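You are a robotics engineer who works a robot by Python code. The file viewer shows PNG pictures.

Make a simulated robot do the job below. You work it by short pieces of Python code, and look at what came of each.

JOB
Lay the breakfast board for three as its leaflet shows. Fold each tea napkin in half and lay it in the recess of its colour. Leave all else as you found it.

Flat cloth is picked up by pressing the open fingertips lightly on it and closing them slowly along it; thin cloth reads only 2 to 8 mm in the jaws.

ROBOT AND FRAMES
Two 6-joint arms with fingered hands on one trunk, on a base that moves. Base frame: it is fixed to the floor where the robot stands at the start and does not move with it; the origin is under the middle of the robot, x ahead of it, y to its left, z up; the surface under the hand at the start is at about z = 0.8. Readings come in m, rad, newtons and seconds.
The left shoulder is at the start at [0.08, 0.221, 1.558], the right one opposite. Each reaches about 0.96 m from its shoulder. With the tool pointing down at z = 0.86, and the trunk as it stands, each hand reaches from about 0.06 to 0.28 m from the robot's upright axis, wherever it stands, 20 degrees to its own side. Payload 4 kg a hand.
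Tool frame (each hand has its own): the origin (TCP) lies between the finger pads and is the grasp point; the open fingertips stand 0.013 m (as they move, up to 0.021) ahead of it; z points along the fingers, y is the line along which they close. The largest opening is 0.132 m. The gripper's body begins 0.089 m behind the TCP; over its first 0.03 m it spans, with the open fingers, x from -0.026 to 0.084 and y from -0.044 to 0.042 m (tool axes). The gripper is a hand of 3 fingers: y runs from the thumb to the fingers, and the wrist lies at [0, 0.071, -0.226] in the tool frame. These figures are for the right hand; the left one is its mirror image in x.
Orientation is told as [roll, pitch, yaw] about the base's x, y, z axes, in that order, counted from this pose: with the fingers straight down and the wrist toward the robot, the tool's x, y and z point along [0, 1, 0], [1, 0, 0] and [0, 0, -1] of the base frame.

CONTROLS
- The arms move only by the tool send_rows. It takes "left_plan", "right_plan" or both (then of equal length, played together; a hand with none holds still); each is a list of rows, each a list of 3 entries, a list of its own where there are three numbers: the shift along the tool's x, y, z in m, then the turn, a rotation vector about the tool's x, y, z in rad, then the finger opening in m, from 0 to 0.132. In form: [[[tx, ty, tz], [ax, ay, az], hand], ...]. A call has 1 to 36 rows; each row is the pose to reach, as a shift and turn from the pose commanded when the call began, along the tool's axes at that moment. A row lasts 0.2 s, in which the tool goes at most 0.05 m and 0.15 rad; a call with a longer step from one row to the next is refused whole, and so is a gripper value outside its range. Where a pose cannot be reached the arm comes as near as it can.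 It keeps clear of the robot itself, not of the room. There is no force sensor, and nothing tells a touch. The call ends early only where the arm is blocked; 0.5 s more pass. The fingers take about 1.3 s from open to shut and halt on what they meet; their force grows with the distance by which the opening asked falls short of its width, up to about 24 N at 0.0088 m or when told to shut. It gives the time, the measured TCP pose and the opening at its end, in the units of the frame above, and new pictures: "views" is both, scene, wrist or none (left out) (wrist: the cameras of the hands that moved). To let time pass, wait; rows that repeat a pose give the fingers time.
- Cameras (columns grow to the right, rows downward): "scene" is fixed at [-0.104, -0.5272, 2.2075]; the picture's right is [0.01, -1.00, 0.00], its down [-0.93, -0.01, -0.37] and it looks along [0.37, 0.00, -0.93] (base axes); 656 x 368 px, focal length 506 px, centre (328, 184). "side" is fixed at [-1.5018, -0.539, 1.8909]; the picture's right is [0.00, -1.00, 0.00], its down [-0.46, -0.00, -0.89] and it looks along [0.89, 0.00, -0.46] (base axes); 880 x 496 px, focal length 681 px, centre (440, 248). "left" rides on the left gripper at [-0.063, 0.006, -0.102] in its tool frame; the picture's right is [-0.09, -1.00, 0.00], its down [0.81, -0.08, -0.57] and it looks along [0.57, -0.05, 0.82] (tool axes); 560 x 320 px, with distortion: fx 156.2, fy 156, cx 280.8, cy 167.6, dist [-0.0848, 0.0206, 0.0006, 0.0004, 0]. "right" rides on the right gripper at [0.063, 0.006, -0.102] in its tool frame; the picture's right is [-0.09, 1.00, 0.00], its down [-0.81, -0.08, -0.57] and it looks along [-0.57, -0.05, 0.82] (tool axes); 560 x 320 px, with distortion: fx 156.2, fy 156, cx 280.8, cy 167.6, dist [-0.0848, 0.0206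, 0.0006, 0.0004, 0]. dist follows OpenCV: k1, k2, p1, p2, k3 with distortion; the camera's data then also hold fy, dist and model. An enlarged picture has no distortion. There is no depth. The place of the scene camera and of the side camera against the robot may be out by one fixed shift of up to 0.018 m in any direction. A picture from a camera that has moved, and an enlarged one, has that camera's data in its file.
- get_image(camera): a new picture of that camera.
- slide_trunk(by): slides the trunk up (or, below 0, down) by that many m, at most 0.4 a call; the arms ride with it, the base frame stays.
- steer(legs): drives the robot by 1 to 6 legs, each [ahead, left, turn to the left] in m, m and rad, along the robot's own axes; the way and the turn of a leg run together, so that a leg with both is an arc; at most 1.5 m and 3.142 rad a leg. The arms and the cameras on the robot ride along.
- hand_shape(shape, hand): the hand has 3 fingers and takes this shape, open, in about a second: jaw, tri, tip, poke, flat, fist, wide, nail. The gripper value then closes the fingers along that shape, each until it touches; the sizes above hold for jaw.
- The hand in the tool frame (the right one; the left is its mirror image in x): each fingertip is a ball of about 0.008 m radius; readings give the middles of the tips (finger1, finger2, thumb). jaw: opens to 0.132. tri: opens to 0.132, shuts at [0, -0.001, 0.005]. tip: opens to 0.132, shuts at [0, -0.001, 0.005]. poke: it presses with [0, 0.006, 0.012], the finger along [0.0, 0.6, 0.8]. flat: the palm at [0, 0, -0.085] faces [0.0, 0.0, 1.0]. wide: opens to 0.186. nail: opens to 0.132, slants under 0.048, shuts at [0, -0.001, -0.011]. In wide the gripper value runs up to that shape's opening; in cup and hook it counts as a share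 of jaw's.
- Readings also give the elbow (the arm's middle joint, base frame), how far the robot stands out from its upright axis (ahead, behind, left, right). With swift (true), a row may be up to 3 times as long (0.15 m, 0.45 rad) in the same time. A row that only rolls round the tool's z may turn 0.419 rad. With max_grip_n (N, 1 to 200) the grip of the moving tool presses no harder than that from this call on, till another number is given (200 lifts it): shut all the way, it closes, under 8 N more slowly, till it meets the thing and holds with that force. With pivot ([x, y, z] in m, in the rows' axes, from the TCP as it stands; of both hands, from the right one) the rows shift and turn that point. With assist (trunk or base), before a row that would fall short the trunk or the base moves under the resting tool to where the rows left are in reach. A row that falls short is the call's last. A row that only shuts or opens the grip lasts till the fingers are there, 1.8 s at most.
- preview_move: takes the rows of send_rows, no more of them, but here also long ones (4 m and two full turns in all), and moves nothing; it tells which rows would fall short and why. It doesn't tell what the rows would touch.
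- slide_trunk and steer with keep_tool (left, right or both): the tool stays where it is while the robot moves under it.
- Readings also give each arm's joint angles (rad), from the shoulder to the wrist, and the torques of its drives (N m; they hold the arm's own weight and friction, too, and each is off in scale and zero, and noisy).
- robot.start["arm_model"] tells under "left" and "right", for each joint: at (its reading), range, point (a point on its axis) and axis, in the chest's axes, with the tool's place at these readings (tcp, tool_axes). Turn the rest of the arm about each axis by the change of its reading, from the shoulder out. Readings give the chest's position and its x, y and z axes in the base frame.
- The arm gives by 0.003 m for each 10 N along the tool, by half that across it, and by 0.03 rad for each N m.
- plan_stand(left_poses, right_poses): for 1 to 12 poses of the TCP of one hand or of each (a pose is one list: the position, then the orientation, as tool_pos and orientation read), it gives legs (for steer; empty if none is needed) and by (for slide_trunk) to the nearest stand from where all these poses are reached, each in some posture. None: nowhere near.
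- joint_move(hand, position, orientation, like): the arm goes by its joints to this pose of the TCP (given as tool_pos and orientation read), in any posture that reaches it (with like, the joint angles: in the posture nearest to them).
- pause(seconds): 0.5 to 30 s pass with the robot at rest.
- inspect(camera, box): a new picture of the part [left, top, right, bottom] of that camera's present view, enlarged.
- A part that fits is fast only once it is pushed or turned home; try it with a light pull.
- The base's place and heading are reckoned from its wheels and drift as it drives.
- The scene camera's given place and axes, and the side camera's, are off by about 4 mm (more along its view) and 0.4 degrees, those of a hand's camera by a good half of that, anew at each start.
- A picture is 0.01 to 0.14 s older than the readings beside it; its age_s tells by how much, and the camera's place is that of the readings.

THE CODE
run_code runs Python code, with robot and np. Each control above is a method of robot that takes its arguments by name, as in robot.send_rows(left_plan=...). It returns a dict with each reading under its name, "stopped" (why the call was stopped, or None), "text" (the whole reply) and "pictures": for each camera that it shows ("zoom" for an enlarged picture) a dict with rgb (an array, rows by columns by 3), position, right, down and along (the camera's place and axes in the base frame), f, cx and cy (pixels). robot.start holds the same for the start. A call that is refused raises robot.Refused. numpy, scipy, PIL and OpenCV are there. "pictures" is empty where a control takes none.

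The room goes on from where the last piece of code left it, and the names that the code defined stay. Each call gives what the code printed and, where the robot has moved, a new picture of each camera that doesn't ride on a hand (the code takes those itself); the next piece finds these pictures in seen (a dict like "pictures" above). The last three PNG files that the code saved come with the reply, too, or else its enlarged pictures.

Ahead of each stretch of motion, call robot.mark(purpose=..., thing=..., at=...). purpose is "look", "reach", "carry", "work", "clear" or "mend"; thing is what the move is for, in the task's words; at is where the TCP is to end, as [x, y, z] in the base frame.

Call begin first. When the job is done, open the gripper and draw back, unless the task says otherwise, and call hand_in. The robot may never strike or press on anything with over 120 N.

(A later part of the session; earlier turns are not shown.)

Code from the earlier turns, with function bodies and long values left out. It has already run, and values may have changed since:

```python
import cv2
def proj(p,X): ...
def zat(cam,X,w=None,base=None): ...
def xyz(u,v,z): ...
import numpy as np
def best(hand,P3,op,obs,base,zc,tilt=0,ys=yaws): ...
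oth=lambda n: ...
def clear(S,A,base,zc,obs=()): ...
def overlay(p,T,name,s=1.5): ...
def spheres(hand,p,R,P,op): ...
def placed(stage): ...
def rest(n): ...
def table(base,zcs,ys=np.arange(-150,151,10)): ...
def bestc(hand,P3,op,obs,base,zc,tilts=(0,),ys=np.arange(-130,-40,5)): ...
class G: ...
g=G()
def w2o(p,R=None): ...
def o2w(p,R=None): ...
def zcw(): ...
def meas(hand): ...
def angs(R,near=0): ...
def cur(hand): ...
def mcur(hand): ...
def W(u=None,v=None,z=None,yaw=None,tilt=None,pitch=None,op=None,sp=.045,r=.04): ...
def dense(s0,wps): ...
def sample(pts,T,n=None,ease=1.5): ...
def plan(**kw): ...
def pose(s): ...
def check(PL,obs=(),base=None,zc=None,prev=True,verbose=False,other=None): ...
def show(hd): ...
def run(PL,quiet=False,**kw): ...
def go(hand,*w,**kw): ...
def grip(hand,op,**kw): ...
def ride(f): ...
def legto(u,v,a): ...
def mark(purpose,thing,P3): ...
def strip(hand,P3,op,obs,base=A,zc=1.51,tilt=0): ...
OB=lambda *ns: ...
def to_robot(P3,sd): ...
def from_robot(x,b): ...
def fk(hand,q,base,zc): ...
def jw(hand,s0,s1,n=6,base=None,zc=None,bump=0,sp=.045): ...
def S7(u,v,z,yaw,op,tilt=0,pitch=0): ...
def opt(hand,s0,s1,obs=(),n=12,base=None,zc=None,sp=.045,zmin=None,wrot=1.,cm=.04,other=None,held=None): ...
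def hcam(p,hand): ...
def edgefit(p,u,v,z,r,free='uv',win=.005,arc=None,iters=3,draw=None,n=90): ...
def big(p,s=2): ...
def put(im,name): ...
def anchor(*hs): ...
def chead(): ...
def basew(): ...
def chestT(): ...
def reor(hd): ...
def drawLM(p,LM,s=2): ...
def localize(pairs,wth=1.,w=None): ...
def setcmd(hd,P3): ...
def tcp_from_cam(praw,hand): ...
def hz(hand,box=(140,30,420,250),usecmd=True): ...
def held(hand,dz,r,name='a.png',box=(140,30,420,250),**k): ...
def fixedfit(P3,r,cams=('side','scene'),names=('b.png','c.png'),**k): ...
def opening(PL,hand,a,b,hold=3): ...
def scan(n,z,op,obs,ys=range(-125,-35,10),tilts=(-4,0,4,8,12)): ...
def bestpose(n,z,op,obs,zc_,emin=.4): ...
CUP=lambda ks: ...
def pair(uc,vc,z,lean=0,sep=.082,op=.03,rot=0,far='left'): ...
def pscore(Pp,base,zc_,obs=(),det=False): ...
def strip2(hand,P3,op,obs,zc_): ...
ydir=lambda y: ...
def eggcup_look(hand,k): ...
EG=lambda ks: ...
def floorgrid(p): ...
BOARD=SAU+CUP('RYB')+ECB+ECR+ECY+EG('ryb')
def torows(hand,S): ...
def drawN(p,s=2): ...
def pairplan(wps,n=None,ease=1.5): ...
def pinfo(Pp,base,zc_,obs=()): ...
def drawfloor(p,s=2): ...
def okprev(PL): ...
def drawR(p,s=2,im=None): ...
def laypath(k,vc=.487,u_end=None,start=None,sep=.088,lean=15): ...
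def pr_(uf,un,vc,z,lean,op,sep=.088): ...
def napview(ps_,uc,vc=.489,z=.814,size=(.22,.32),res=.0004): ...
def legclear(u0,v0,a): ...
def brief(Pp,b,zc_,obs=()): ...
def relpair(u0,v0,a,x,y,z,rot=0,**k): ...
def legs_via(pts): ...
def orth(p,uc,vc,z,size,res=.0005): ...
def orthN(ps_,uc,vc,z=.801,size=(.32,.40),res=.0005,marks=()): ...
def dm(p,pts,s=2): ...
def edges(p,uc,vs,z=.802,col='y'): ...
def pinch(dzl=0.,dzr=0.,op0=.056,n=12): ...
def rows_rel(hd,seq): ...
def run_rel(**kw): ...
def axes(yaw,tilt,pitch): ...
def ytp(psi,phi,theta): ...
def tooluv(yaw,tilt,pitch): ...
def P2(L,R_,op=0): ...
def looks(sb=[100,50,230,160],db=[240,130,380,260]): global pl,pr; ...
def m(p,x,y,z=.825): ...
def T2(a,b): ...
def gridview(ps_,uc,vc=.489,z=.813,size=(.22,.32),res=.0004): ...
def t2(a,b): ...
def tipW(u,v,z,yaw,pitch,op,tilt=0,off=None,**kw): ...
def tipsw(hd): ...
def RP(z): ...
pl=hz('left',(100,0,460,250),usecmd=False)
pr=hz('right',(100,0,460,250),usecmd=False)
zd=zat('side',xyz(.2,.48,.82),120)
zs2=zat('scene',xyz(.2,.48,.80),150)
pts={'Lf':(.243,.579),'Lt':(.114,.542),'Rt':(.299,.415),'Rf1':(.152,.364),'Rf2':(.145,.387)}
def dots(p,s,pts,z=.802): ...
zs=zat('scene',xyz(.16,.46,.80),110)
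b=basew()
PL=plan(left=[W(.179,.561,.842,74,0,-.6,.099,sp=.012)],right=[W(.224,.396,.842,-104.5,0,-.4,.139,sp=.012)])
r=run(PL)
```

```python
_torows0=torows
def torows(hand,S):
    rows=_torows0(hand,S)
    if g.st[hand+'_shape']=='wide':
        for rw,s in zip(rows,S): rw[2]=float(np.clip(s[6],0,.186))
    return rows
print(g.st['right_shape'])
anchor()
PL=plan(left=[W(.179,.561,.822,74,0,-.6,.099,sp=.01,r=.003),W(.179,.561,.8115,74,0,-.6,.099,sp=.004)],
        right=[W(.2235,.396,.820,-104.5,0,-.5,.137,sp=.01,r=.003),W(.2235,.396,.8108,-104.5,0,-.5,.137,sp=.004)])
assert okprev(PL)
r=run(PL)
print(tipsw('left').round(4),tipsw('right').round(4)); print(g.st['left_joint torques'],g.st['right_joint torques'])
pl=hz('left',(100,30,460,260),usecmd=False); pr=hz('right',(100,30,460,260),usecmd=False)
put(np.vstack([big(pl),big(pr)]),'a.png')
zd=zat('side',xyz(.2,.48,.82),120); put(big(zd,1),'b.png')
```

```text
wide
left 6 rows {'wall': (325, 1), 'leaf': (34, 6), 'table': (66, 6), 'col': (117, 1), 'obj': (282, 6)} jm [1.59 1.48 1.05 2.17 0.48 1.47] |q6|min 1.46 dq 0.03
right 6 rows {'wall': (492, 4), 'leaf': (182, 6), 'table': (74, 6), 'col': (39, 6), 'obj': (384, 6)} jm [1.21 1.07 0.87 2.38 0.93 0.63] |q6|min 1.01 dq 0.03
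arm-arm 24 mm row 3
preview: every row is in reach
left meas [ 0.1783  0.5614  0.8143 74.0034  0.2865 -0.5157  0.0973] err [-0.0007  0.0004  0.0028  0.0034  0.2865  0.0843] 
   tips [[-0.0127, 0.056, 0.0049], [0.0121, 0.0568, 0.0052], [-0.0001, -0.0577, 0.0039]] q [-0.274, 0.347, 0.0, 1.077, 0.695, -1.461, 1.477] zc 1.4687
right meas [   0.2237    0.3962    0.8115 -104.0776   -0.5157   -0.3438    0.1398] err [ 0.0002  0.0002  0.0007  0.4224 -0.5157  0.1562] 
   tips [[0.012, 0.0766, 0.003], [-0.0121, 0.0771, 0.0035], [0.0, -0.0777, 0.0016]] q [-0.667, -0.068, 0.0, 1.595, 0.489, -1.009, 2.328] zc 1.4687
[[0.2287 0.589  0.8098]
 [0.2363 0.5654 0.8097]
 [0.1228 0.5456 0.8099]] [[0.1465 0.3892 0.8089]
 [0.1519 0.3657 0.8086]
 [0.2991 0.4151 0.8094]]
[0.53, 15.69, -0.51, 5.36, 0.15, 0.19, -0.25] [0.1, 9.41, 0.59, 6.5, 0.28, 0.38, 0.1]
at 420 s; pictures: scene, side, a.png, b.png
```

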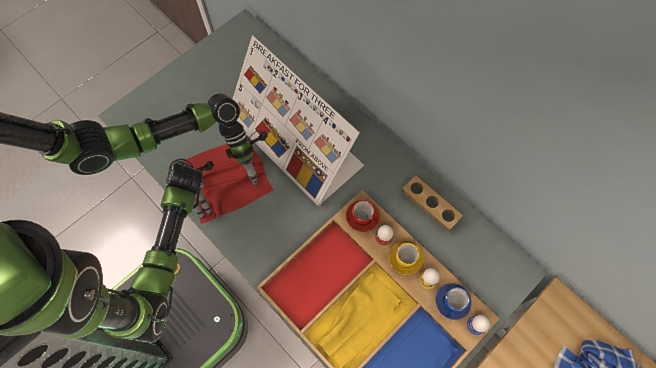

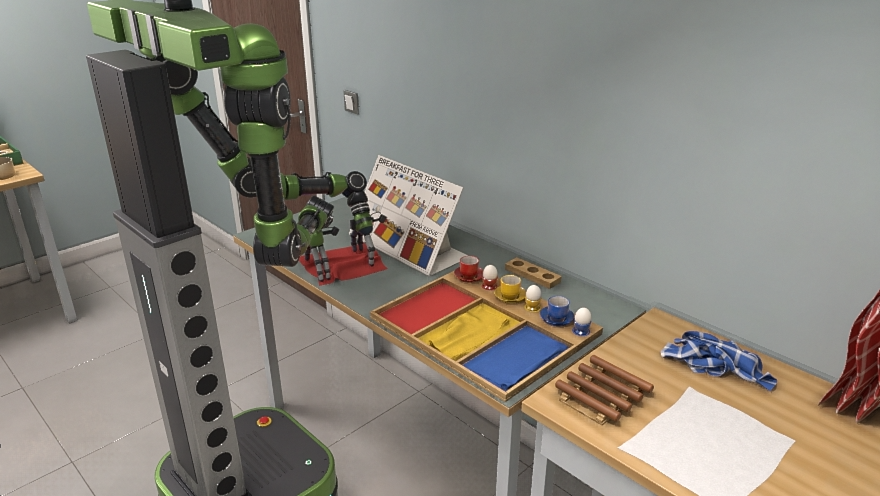

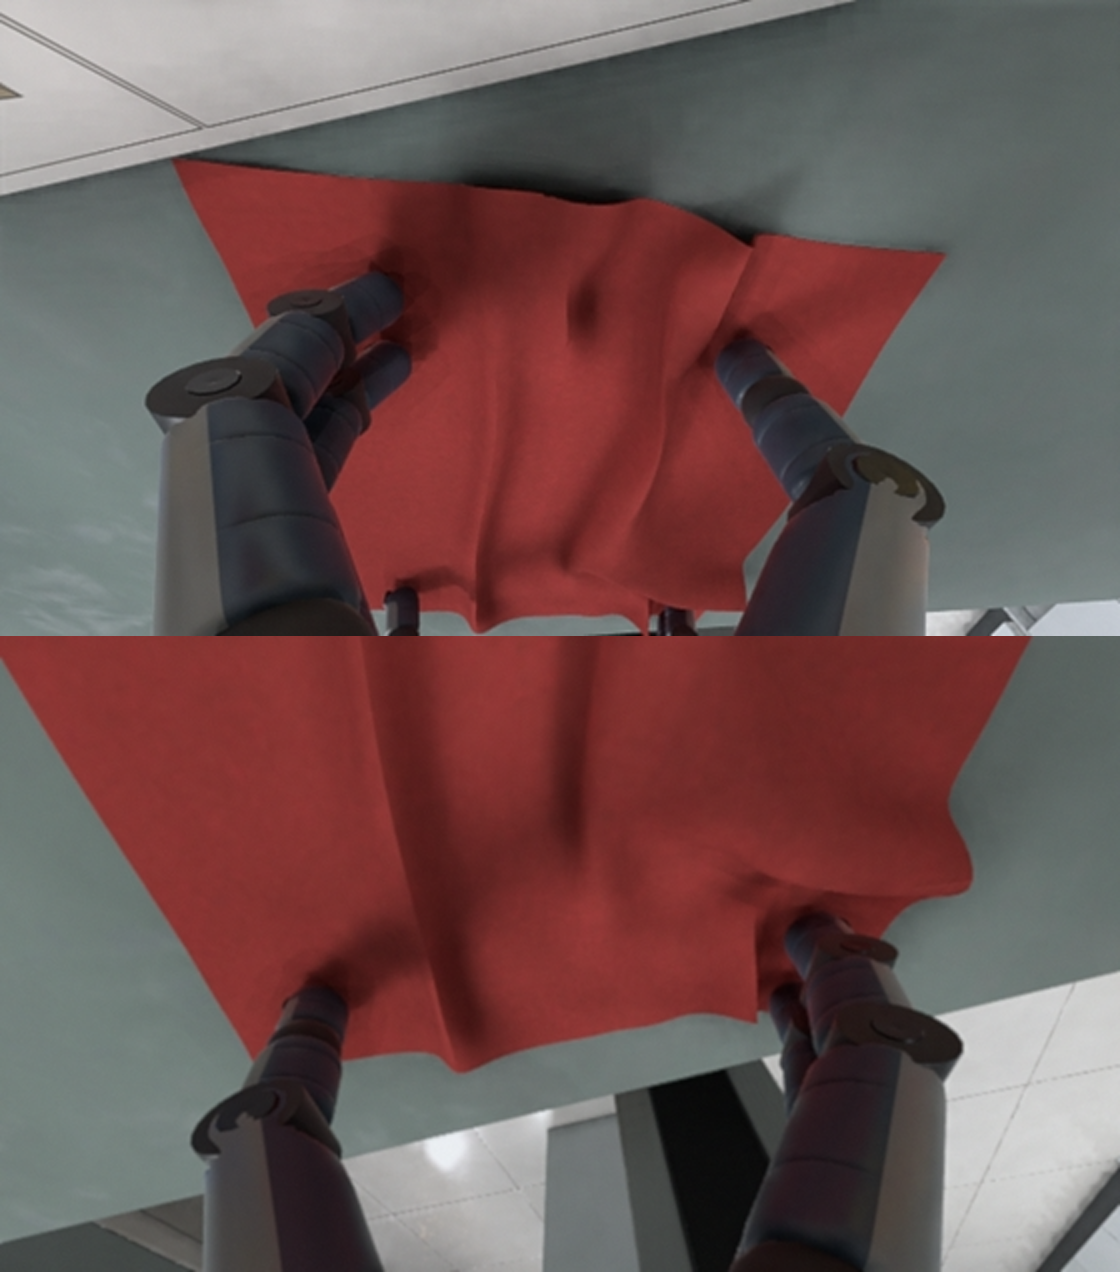

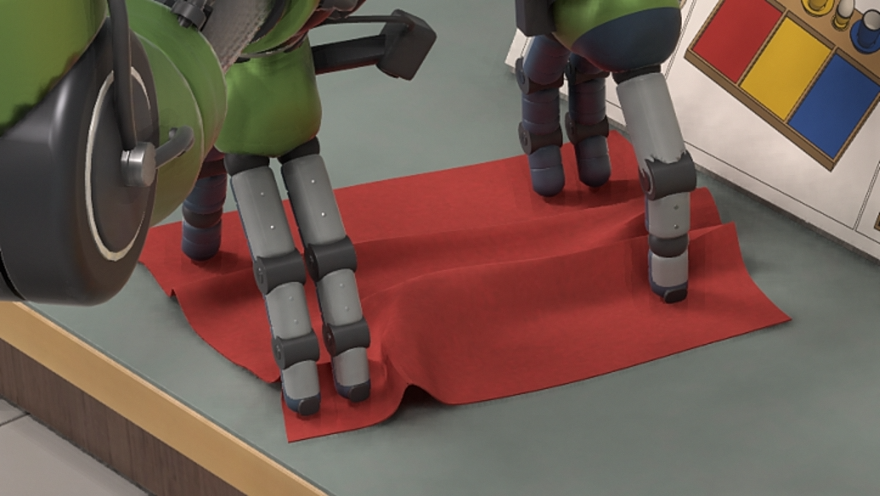

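```python
n=10; Ls=[];Rs=[]
l0=np.array([.179,.561,.8112,74,0,-.6,.099]); l1=np.array([.199,.571,.8112,85.5,0,-.6,.132])
r0=np.array([.2235,.396,.8075,-104.5,0,-.6,.140]); r1=np.array([.199,.389,.7992,-95.5,0,-.9,.166])
Ls=[l0]+[l0+(l1-l0)*t for t in np.linspace(0,1,n+1)]; Rs=[r0+[0,0,.0012,0,0,0,-.001]]+[r0+(r1-r0)*t for t in np.linspace(0,1,n+1)]
PL={'left':np.array(Ls),'right':np.array(Rs)}
assert okprev(PL)
mark('mend','red tea napkin: stretch it flat',(.199,.571,.814))
r=run(PL)
print(tipsw('left').round(4),tipsw('right').round(4)); print(g.st['left_joint torques'],g.st['right_joint torques'])
pl=hz('left',(100,30,460,260),usecmd=False); pr=hz('right',(100,30,460,260),usecmd=False)
put(np.vstack([big(pl),big(pr)]),'a.png')
zd=zat('side',xyz(.2,.48,.82),120); put(big(zd,1),'b.png')
```

```text
left 12 rows {'wall': (313, 12), 'leaf': (28, 12), 'table': (66, 9), 'col': (119, 12), 'obj': (275, 12)} jm [1.6  1.47 1.04 2.17 0.55 1.4 ] |q6|min 1.37 dq 0.01
right 12 rows {'wall': (492, 1), 'leaf': (180, 9), 'table': (58, 12), 'col': (39, 2), 'obj': (360, 12)} jm [1.2  1.05 0.97 2.28 0.91 0.67] |q6|min 1.00 dq 0.02
arm-arm 24 mm row 1
preview: every row is in reach
left meas [ 0.198   0.5725  0.814  85.2908  0.4584 -0.3438  0.1317] err [-0.001   0.0015  0.0028 -0.2092  0.4584  0.2562] 
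   tips [[-0.0122, 0.076, 0.0052], [0.0124, 0.0734, 0.0048], [0.0013, -0.0767, 0.0044]] q [-0.232, 0.319, 0.0, 1.117, 0.7, -1.375, 1.604] zc 1.4687
right meas [  0.1999   0.3895   0.801  -95.0859  -0.6875  -0.573    0.1662] err [ 0.0009  0.0005  0.0018  0.4141 -0.6875  0.327 ] 
   tips [[0.0122, 0.0902, -0.0055], [-0.0124, 0.0895, -0.0041], [-0.0001, -0.0934, -0.0079]] q [-0.6, -0.093, 0.0, 1.59, 0.59, -1.101, 2.096] zc 1.4687
[[0.2728 0.5908 0.8092]
 [0.2722 0.5661 0.8097]
 [0.1217 0.5648 0.8092]] [[0.109  0.3937 0.8073]
 [0.1119 0.3692 0.8061]
 [0.293  0.3977 0.808 ]]
[1.05, 14.45, -0.5, 6.01, 0.07, 0.02, 0.02] [-0.27, 6.67, 0.67, 4.89, -0.16, -0.3, 0.09]
at 423 s; pictures: scene, side, a.png, b.png
```

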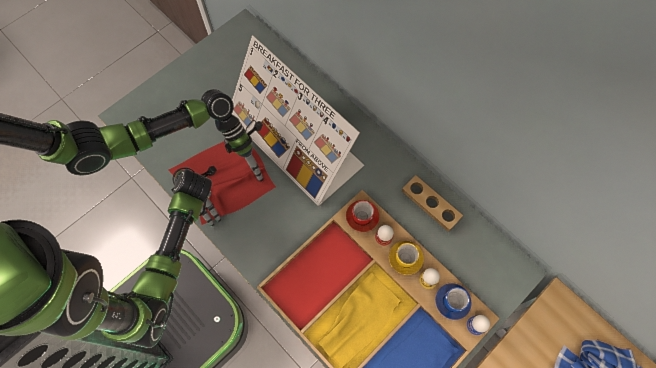

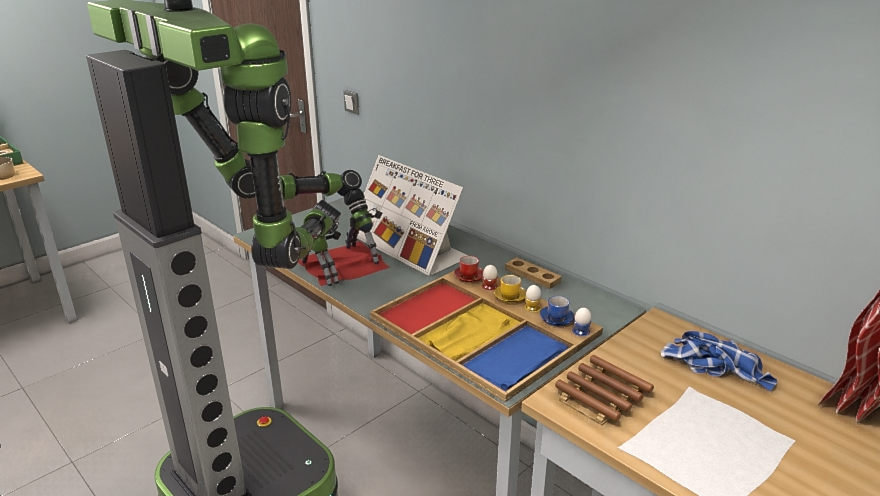

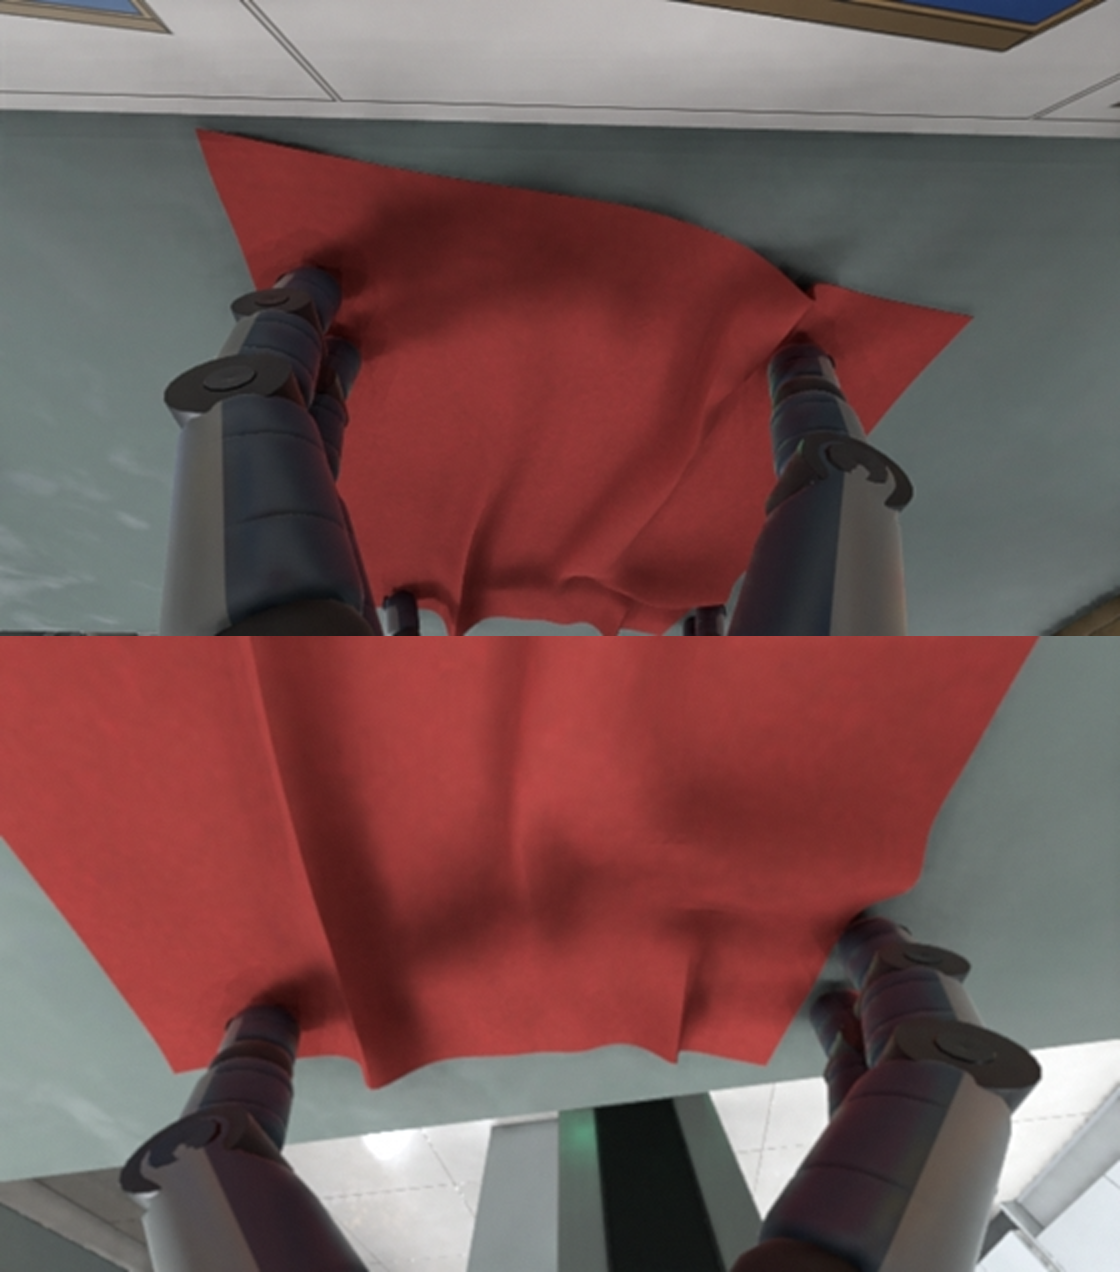

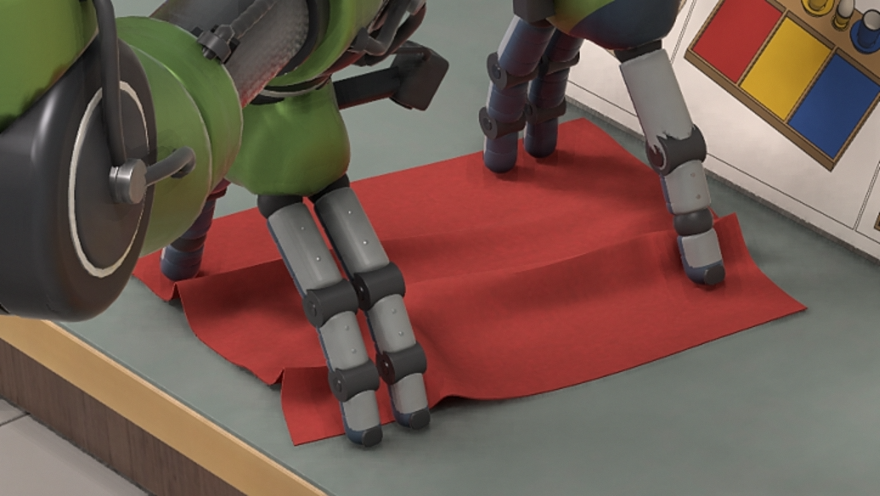

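```python
anchor('right')
PL=plan(right=[W(.20,.389,.822,-95.5,0,-.7,.164,sp=.012,r=.005),W(.218,.392,.842,-97,0,-.5,.125,sp=.012)])
assert okprev(PL)
mark('mend','red tea napkin: stretch its near end flat',(.218,.392,.842))
r=run(PL)
print(tipsw('right').round(4))
pl=hz('left',(100,30,460,260),usecmd=False); pr=hz('right',(100,30,460,260),usecmd=False)
put(np.vstack([big(pl),big(pr)]),'a.png')
zd=zat('side',xyz(.2,.48,.82),120); put(big(zd,1),'b.png')
zs2=zat('scene',xyz(.2,.48,.80),150)
put(gridview([zs2,pl,pr],.205,.49,.801,(.30,.32),.00055),'c.png')
```

```text
right 6 rows {'wall': (494, 6), 'leaf': (183, 1), 'table': (64, 1), 'col': (39, 6), 'obj': (361, 1)} jm [1.23 1.05 0.86 2.29 0.84 0.77] |q6|min 1.11 dq 0.04
arm-arm 34 mm row 4
preview: every row is in reach
right meas [  0.2171   0.3913   0.8403 -96.0595  -0.401   -0.9168   0.1261] err [-0.0009 -0.0007 -0.0017  0.9405 -0.401  -0.4168] 
   tips [[0.0122, 0.0681, 0.0064], [-0.0124, 0.0692, 0.0069], [0.0003, -0.0668, 0.006]] q [-0.646, -0.079, 0.0, 1.689, 0.531, -1.164, 2.22] zc 1.4687
[[0.148  0.3962 0.8349]
 [0.1495 0.3716 0.8346]
 [0.2834 0.3986 0.8332]]
at 425 s; pictures: scene, side, a.png, b.png, c.png
```

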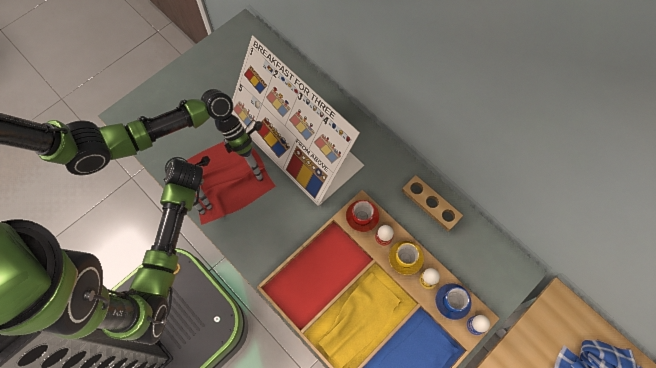

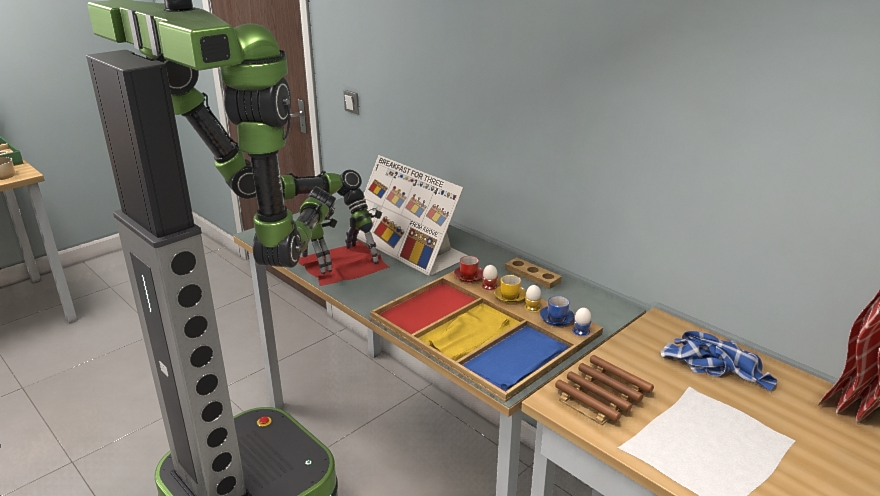

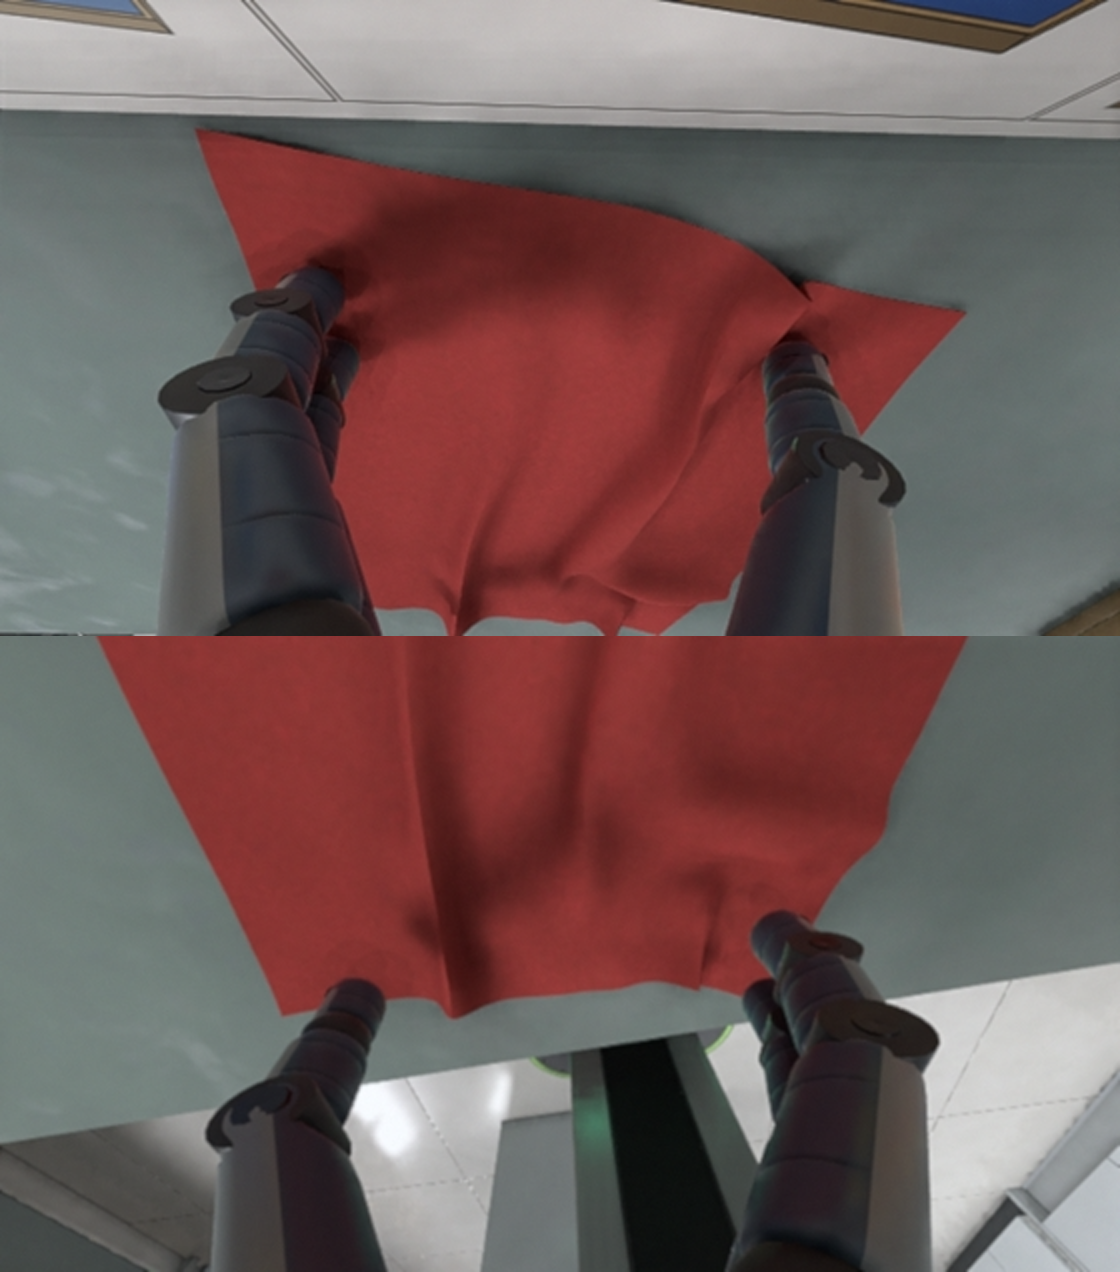

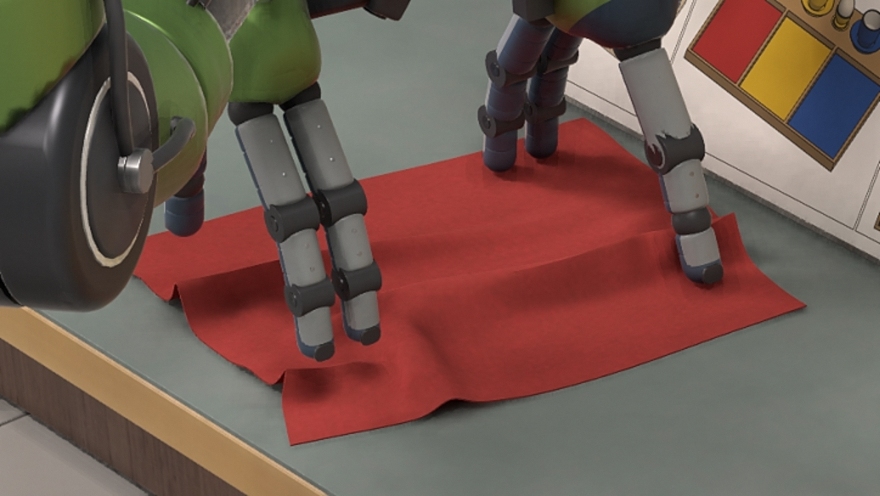

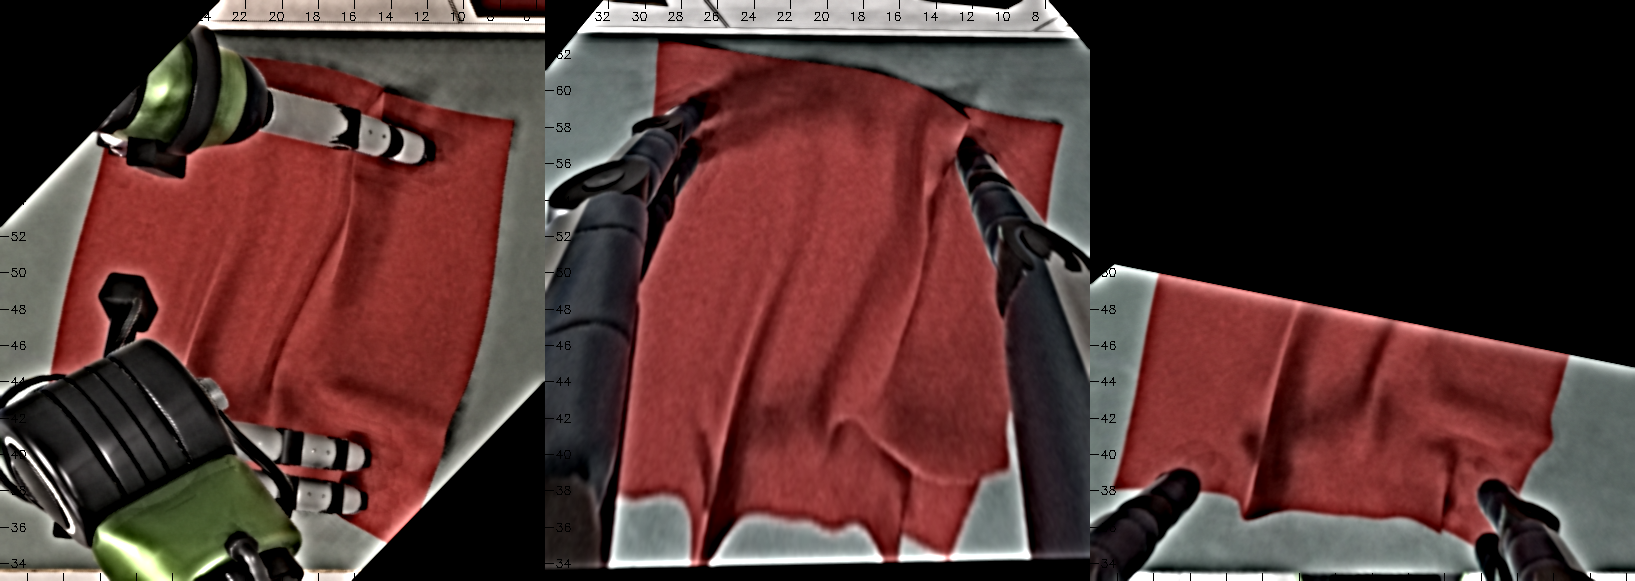

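```python
r=robot.hand_shape(shape='jaw',hand='right'); g.st=r; g.op['right']=r['right_opening']
anchor('right')
TH=lambda op:[0,-(op/2+.009),.004]
print('left thumb',tipsw('left')[2].round(4),cur('left'))
c=cur('left'); tl=c[:3]+tooluv(*c[3:6])@np.array(TH(.132)); print(tl)
PL=plan(left=[tipW(tl[0],tl[1],tl[2]-.0008,85.5,-3,.132,off=TH(.132),sp=.001)],
        right=[W(.246,.399,.832,-97,0,-.9,.068,sp=.012,r=.006),W(.2475,.3995,.820,-97,0,-.9,.066,sp=.006,r=.003),W(.2475,.3995,.8095,-97,0,-.9,.066,sp=.004)])
assert okprev(PL); print(np.array(PL['right']).round(3))
```

```text
left thumb [0.1235 0.5667 0.8094] [ 0.199   0.571   0.8112 85.5    -0.     -0.6     0.132 ]
[0.1243 0.5651 0.8064]
left 10 rows {'wall': (313, 1), 'leaf': (28, 1), 'table': (66, 1), 'col': (117, 10), 'obj': (275, 1)} jm [1.62 1.46 1.1  2.17 0.63 1.36] |q6|min 1.37 dq 0.01
right 10 rows {'wall': (486, 8), 'leaf': (177, 10), 'table': (71, 10), 'col': (38, 4), 'obj': (387, 1)} jm [1.17 1.07 0.87 2.34 0.85 0.74] |q6|min 1.06 dq 0.03
arm-arm 24 mm row 5
preview: every row is in reach
[[  0.219   0.392   0.839 -97.      0.     -0.535   0.125]
 [  0.226   0.394   0.838 -97.      0.     -0.631   0.11 ]
 [  0.234   0.396   0.835 -97.      0.     -0.735   0.094]
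 [  0.242   0.398   0.833 -97.      0.     -0.84    0.077]
 [  0.246   0.399   0.828 -97.      0.     -0.899   0.067]
 [  0.247   0.399   0.822 -97.      0.     -0.9     0.066]
 [  0.247   0.399   0.818 -97.      0.     -0.9     0.066]
 [  0.248   0.4     0.814 -97.      0.     -0.9     0.066]
 [  0.248   0.4     0.811 -97.      0.     -0.9     0.066]
 [  0.248   0.4     0.81  -97.      0.     -0.9     0.066]]
at 426 s; pictures: scene, side
```

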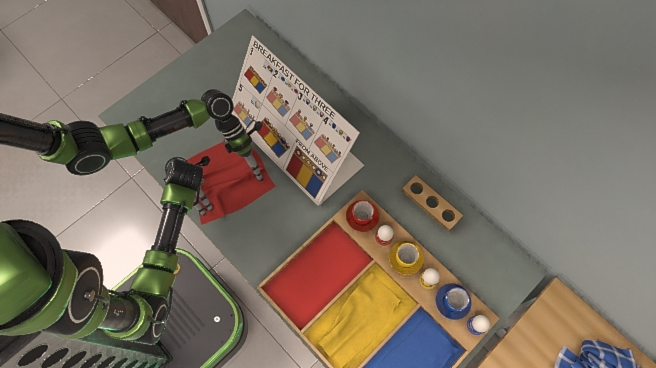

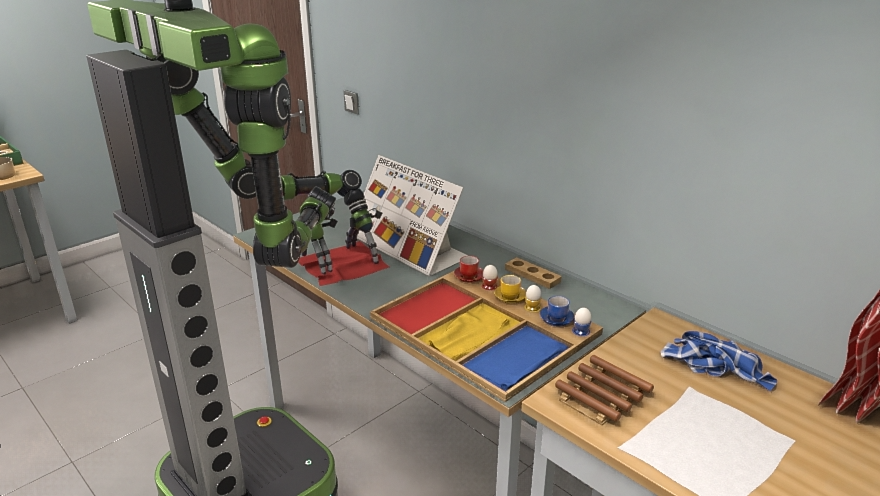

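```python
mark('mend','red tea napkin: stretch its near end flat',(.2475,.3995,.814))
r=run(PL)
print(tipsw('left').round(4),tipsw('right').round(4)); print(g.st['left_joint torques'],g.st['right_joint torques'])
pl=hz('left',(100,30,460,260),usecmd=False); pr=hz('right',(100,30,460,260),usecmd=False)
put(np.vstack([big(pl),big(pr)]),'a.png')
```

```text
left meas [ 0.1985  0.5713  0.8159 85.1345  0.458  -2.2919  0.1316] err [-0.0003  0.0003  0.0024 -0.3655  0.458   0.7081] 
   tips [[-0.0119, 0.075, 0.0054], [0.0124, 0.0734, 0.0048], [-0.0003, -0.0751, 0.0042]] q [-0.244, 0.323, 0.0, 1.124, 0.665, -1.375, 1.627] zc 1.4686
right meas [  0.2481   0.3992   0.8131 -96.5145  -0.5157  -0.3438   0.0638] err [ 0.0006 -0.0003  0.0036  0.4855 -0.5157  0.5562] 
   tips [[0.0117, 0.0408, 0.005], [-0.0121, 0.0416, 0.0044], [-0.0003, -0.04, 0.005]] q [-0.693, -0.003, 0.0, 1.531, 0.538, -1.063, 2.222] zc 1.4686
[[0.2724 0.5895 0.8134]
 [0.2728 0.5651 0.8141]
 [0.1239 0.5651 0.8087]] [[0.2062 0.4061 0.8082]
 [0.2081 0.3824 0.8091]
 [0.2878 0.4034 0.8079]]
[0.6, 13.75, -0.47, 4.82, -0.48, -0.26, -0.07] [0.66, 9.84, 0.69, 3.38, -0.68, 1.14, -0.34]
at 428 s; pictures: scene, side, a.png
```

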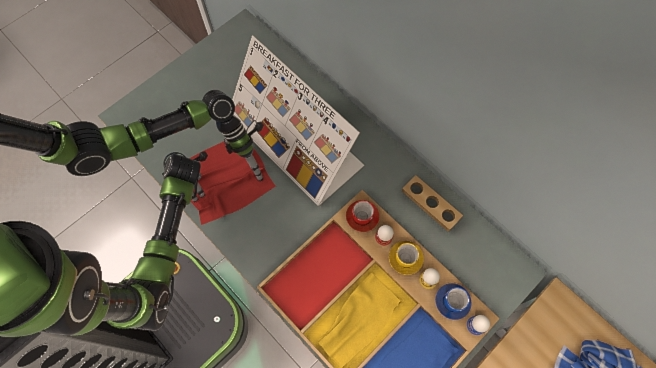

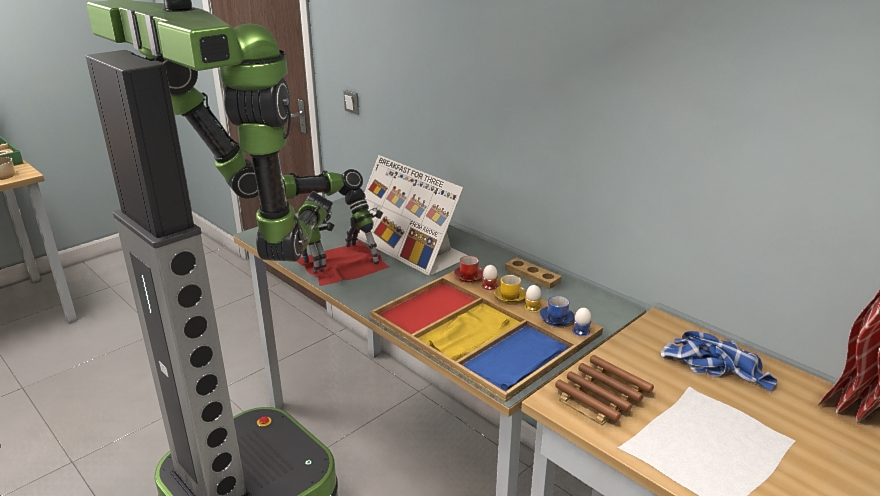

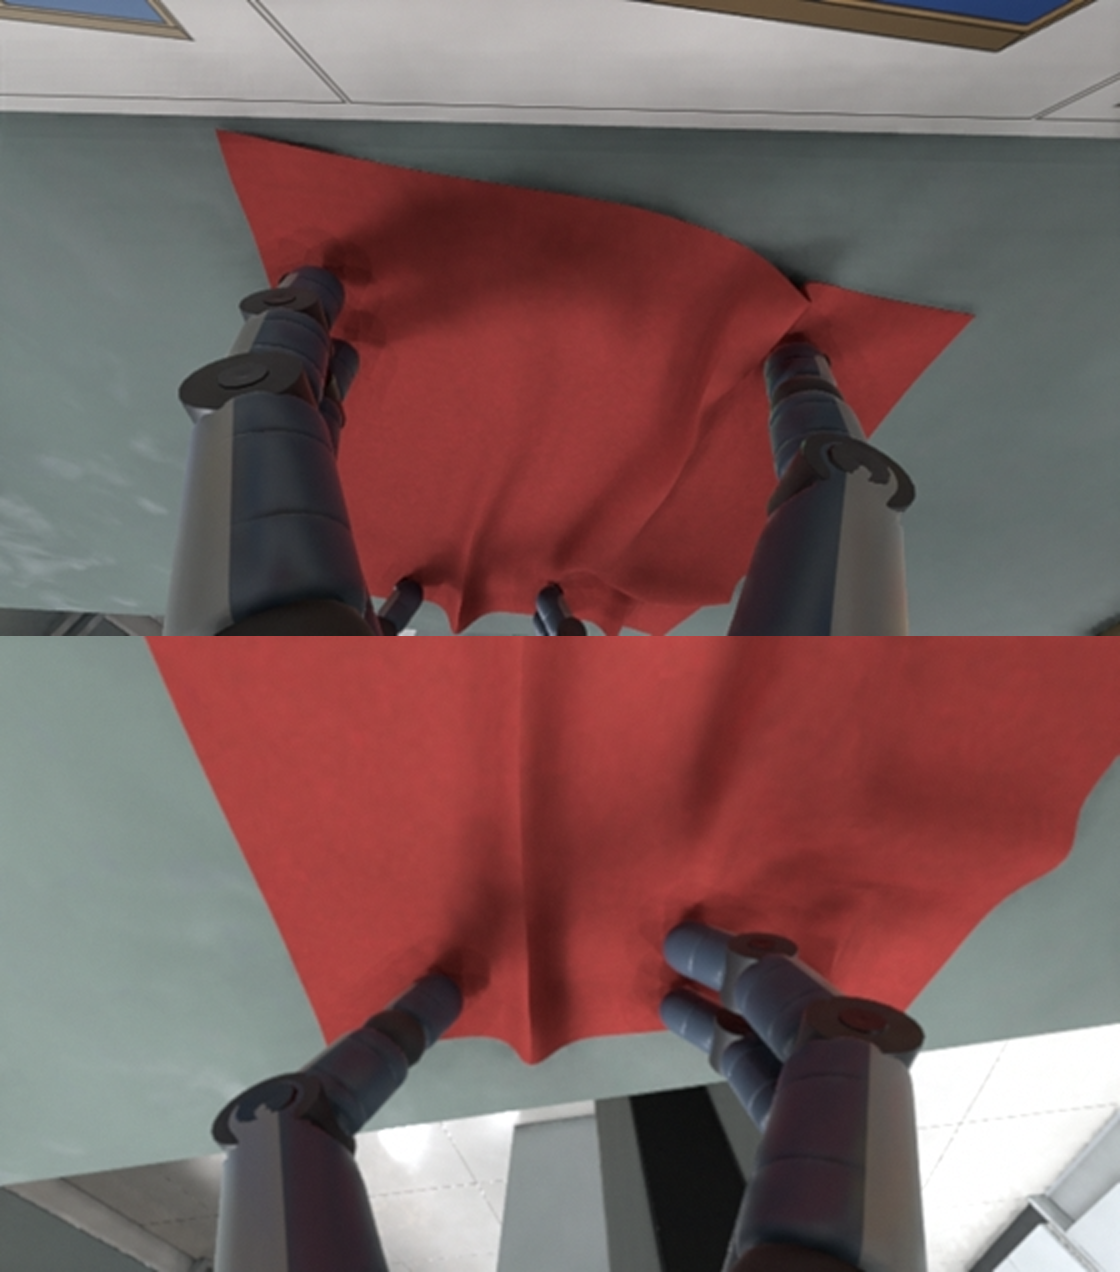

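```python
n=9
l0=cur('left').copy(); r0=cur('right').copy()
l0[2]-=.0008; r0[2]-=.0008; r0[5]=-.5
l1=l0+[-.012,.003,-.0005,0,0,0,0]; r1=r0+[.0105,.0005,-.0005,0,0,0,.021]
PL={'left':np.array([l0+(l1-l0)*t for t in np.linspace(0,1,n+1)]),'right':np.array([r0+(r1-r0)*t for t in np.linspace(0,1,n+1)])}
assert okprev(PL)
mark('mend','red tea napkin: stretch it flat',tuple(r1[:3]))
r=run(PL)
print(tipsw('left').round(4),tipsw('right').round(4)); print(g.st['left_joint torques'],g.st['right_joint torques'])
pl=hz('left',(100,30,460,260),usecmd=False); pr=hz('right',(100,30,460,260),usecmd=False)
put(np.vstack([big(pl),big(pr)]),'a.png')
zd=zat('side',xyz(.2,.48,.82),120); put(big(zd,1),'b.png')
```

```text
left 10 rows {'wall': (311, 10), 'leaf': (26, 10), 'table': (70, 10), 'col': (119, 1), 'obj': (263, 10)} jm [1.6  1.47 1.06 2.21 0.64 1.36] |q6|min 1.35 dq 0.00
right 10 rows {'wall': (486, 10), 'leaf': (176, 10), 'table': (69, 10), 'col': (39, 1), 'obj': (405, 1)} jm [1.16 1.15 1.04 2.33 0.96 0.76] |q6|min 1.04 dq 0.00
arm-arm 17 mm row 10
preview: every row is in reach
left meas [ 0.1885  0.5745  0.8159 85.0245  0.5725 -2.2919  0.1316] err [ 0.0018  0.0005  0.0037 -0.4755  0.5725  0.7081] 
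   tips [[-0.0119, 0.075, 0.0054], [0.0124, 0.0734, 0.0048], [-0.0003, -0.0751, 0.0042]] q [-0.264, 0.344, 0.0, 1.089, 0.665, -1.358, 1.634] zc 1.4682
right meas [  0.2593   0.3998   0.8136 -96.6274  -0.2865  -0.2865   0.0865] err [ 0.0013 -0.0002  0.0054  0.3726 -0.2865  0.2135] 
   tips [[0.0125, 0.0512, 0.0051], [-0.0126, 0.0545, 0.0049], [-0.0003, -0.0519, 0.0046]] q [-0.712, 0.017, 0.0, 1.506, 0.531, -1.045, 2.239] zc 1.4682
[[0.2624 0.5928 0.8134]
 [0.2629 0.5685 0.8142]
 [0.1139 0.5682 0.8087]] [[0.207  0.4062 0.8087]
 [0.2066 0.3809 0.809 ]
 [0.3109 0.4054 0.8087]]
[-2.15, 14.62, -0.58, 5.22, 0.39, 0.41, -0.06] [0.06, 7.89, 0.36, 1.84, -0.78, 0.3, -0.18]
at 431 s; pictures: scene, side, a.png, b.png
```

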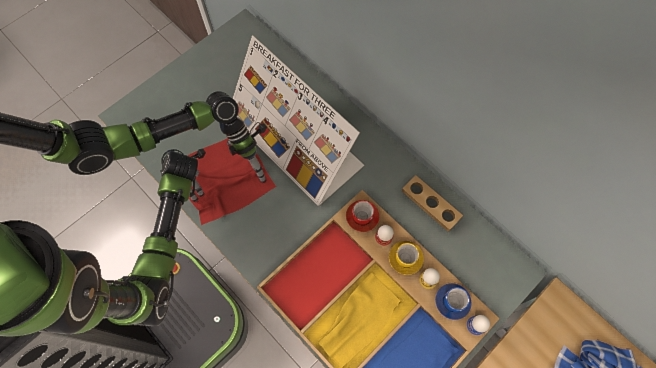

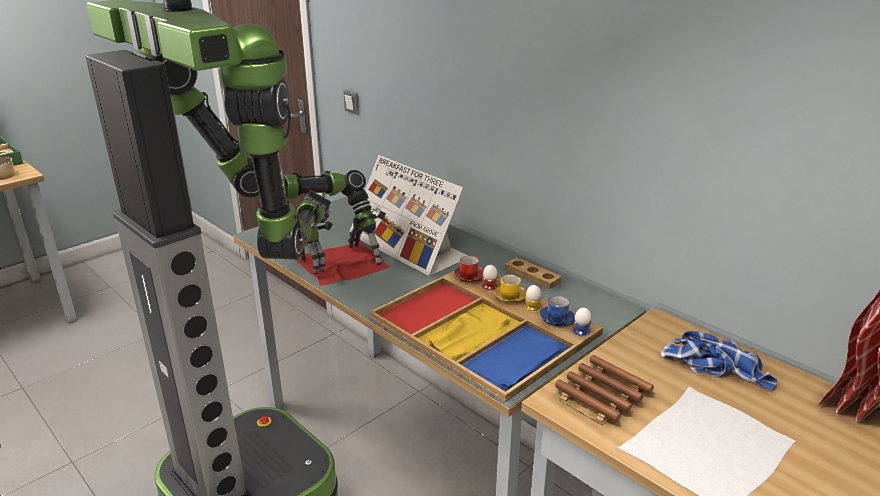

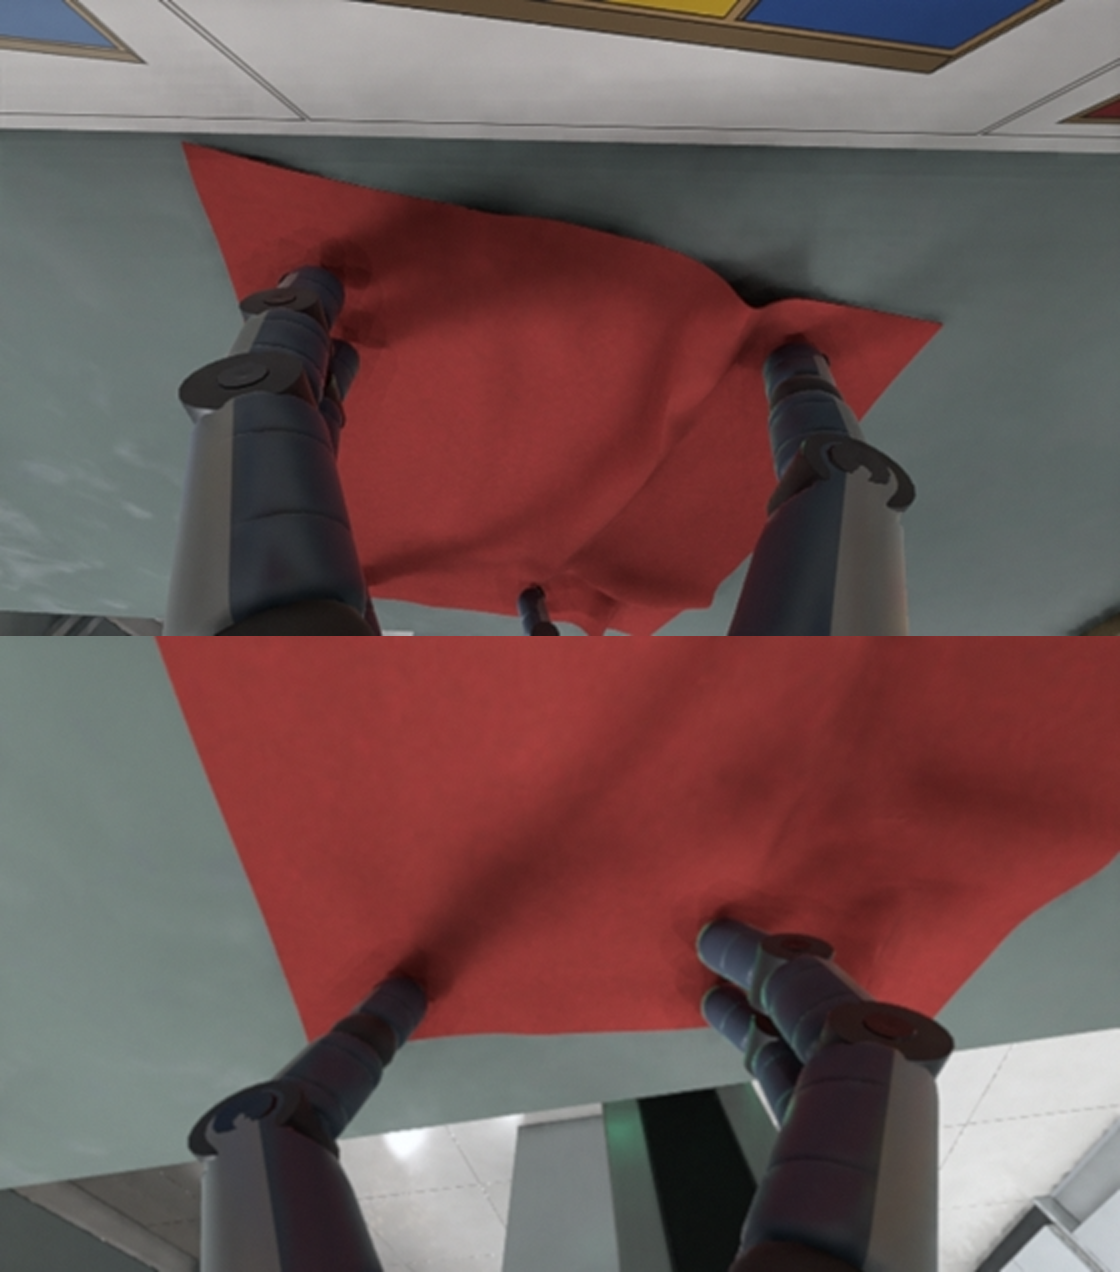

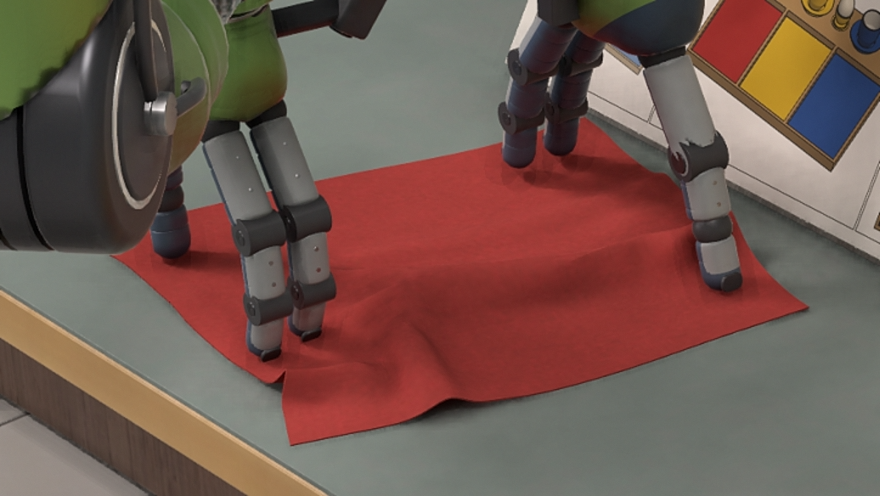

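```python
anchor()
PL=plan(left=[W(.188,.574,.832,85,0,-2,.13,sp=.01,r=.005),W(.178,.566,.85,78,0,-.9,.056,sp=.012)],
        right=[W(.259,.40,.83,-97,0,-.5,.087,sp=.01,r=.005),W(.236,.405,.85,-101,0,-.6,.056,sp=.012)])
assert okprev(PL)
mark('reach','red tea napkin',(.178,.566,.85))
r=run(PL)
print(tipsw('left').round(4),tipsw('right').round(4)); print(g.st['left_joint torques'],g.st['right_joint torques'])
pl=hz('left',(90,0,470,260),usecmd=False); pr=hz('right',(90,0,470,260),usecmd=False)
put(np.vstack([big(pl),big(pr)]),'a.png')
zd=zat('side',xyz(.2,.48,.82),120); put(big(zd,1),'b.png')
zs2=zat('scene',xyz(.2,.48,.80),150)
put(gridview([zs2,pl,pr],.215,.49,.801,(.33,.33),.0006),'c.png')
```

```text
left 7 rows {'wall': (310, 1), 'leaf': (29, 1), 'table': (77, 1), 'col': (118, 7), 'obj': (264, 1)} jm [1.6  1.48 1.08 2.18 0.5  1.34] |q6|min 1.37 dq 0.04
right 7 rows {'wall': (482, 7), 'leaf': (180, 1), 'table': (78, 1), 'col': (38, 5), 'obj': (402, 7)} jm [1.16 1.12 0.89 2.35 0.87 0.67] |q6|min 1.06 dq 0.03
arm-arm 16 mm row 1
preview: every row is in reach
left meas [ 0.1762  0.5652  0.8467 77.5596  0.4583 -0.8022  0.057 ] err [-0.0018 -0.0008 -0.0033 -0.4404  0.4583  0.0978] 
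   tips [[-0.0124, 0.0374, 0.0046], [0.012, 0.0371, 0.0046], [-0.0005, -0.0371, 0.0039]] q [-0.281, 0.326, 0.0, 1.208, 0.682, -1.504, 1.606] zc 1.4691
right meas [   0.235     0.4074    0.8455 -100.4688   -0.2865   -0.8022    0.0553] err [-0.001   0.0024 -0.0045  0.5312 -0.2865 -0.2022] 
   tips [[0.0124, 0.0351, 0.0046], [-0.0115, 0.0364, 0.0047], [-0.0001, -0.035, 0.0038]] q [-0.67, -0.03, 0.0, 1.653, 0.485, -1.124, 2.32] zc 1.4691
[[0.2102 0.5853 0.8425]
 [0.2151 0.5614 0.8427]
 [0.14   0.5576 0.8423]] [[0.1981 0.4132 0.8413]
 [0.2012 0.3895 0.8414]
 [0.2694 0.4137 0.8412]]
[-0.77, 16.65, -0.49, 6.49, 0.47, 0.01, -0.01] [0.04, 12.82, 0.54, 7.51, 0.27, 0.24, 0.23]
at 433 s; pictures: scene, side, a.png, b.png, c.png
```

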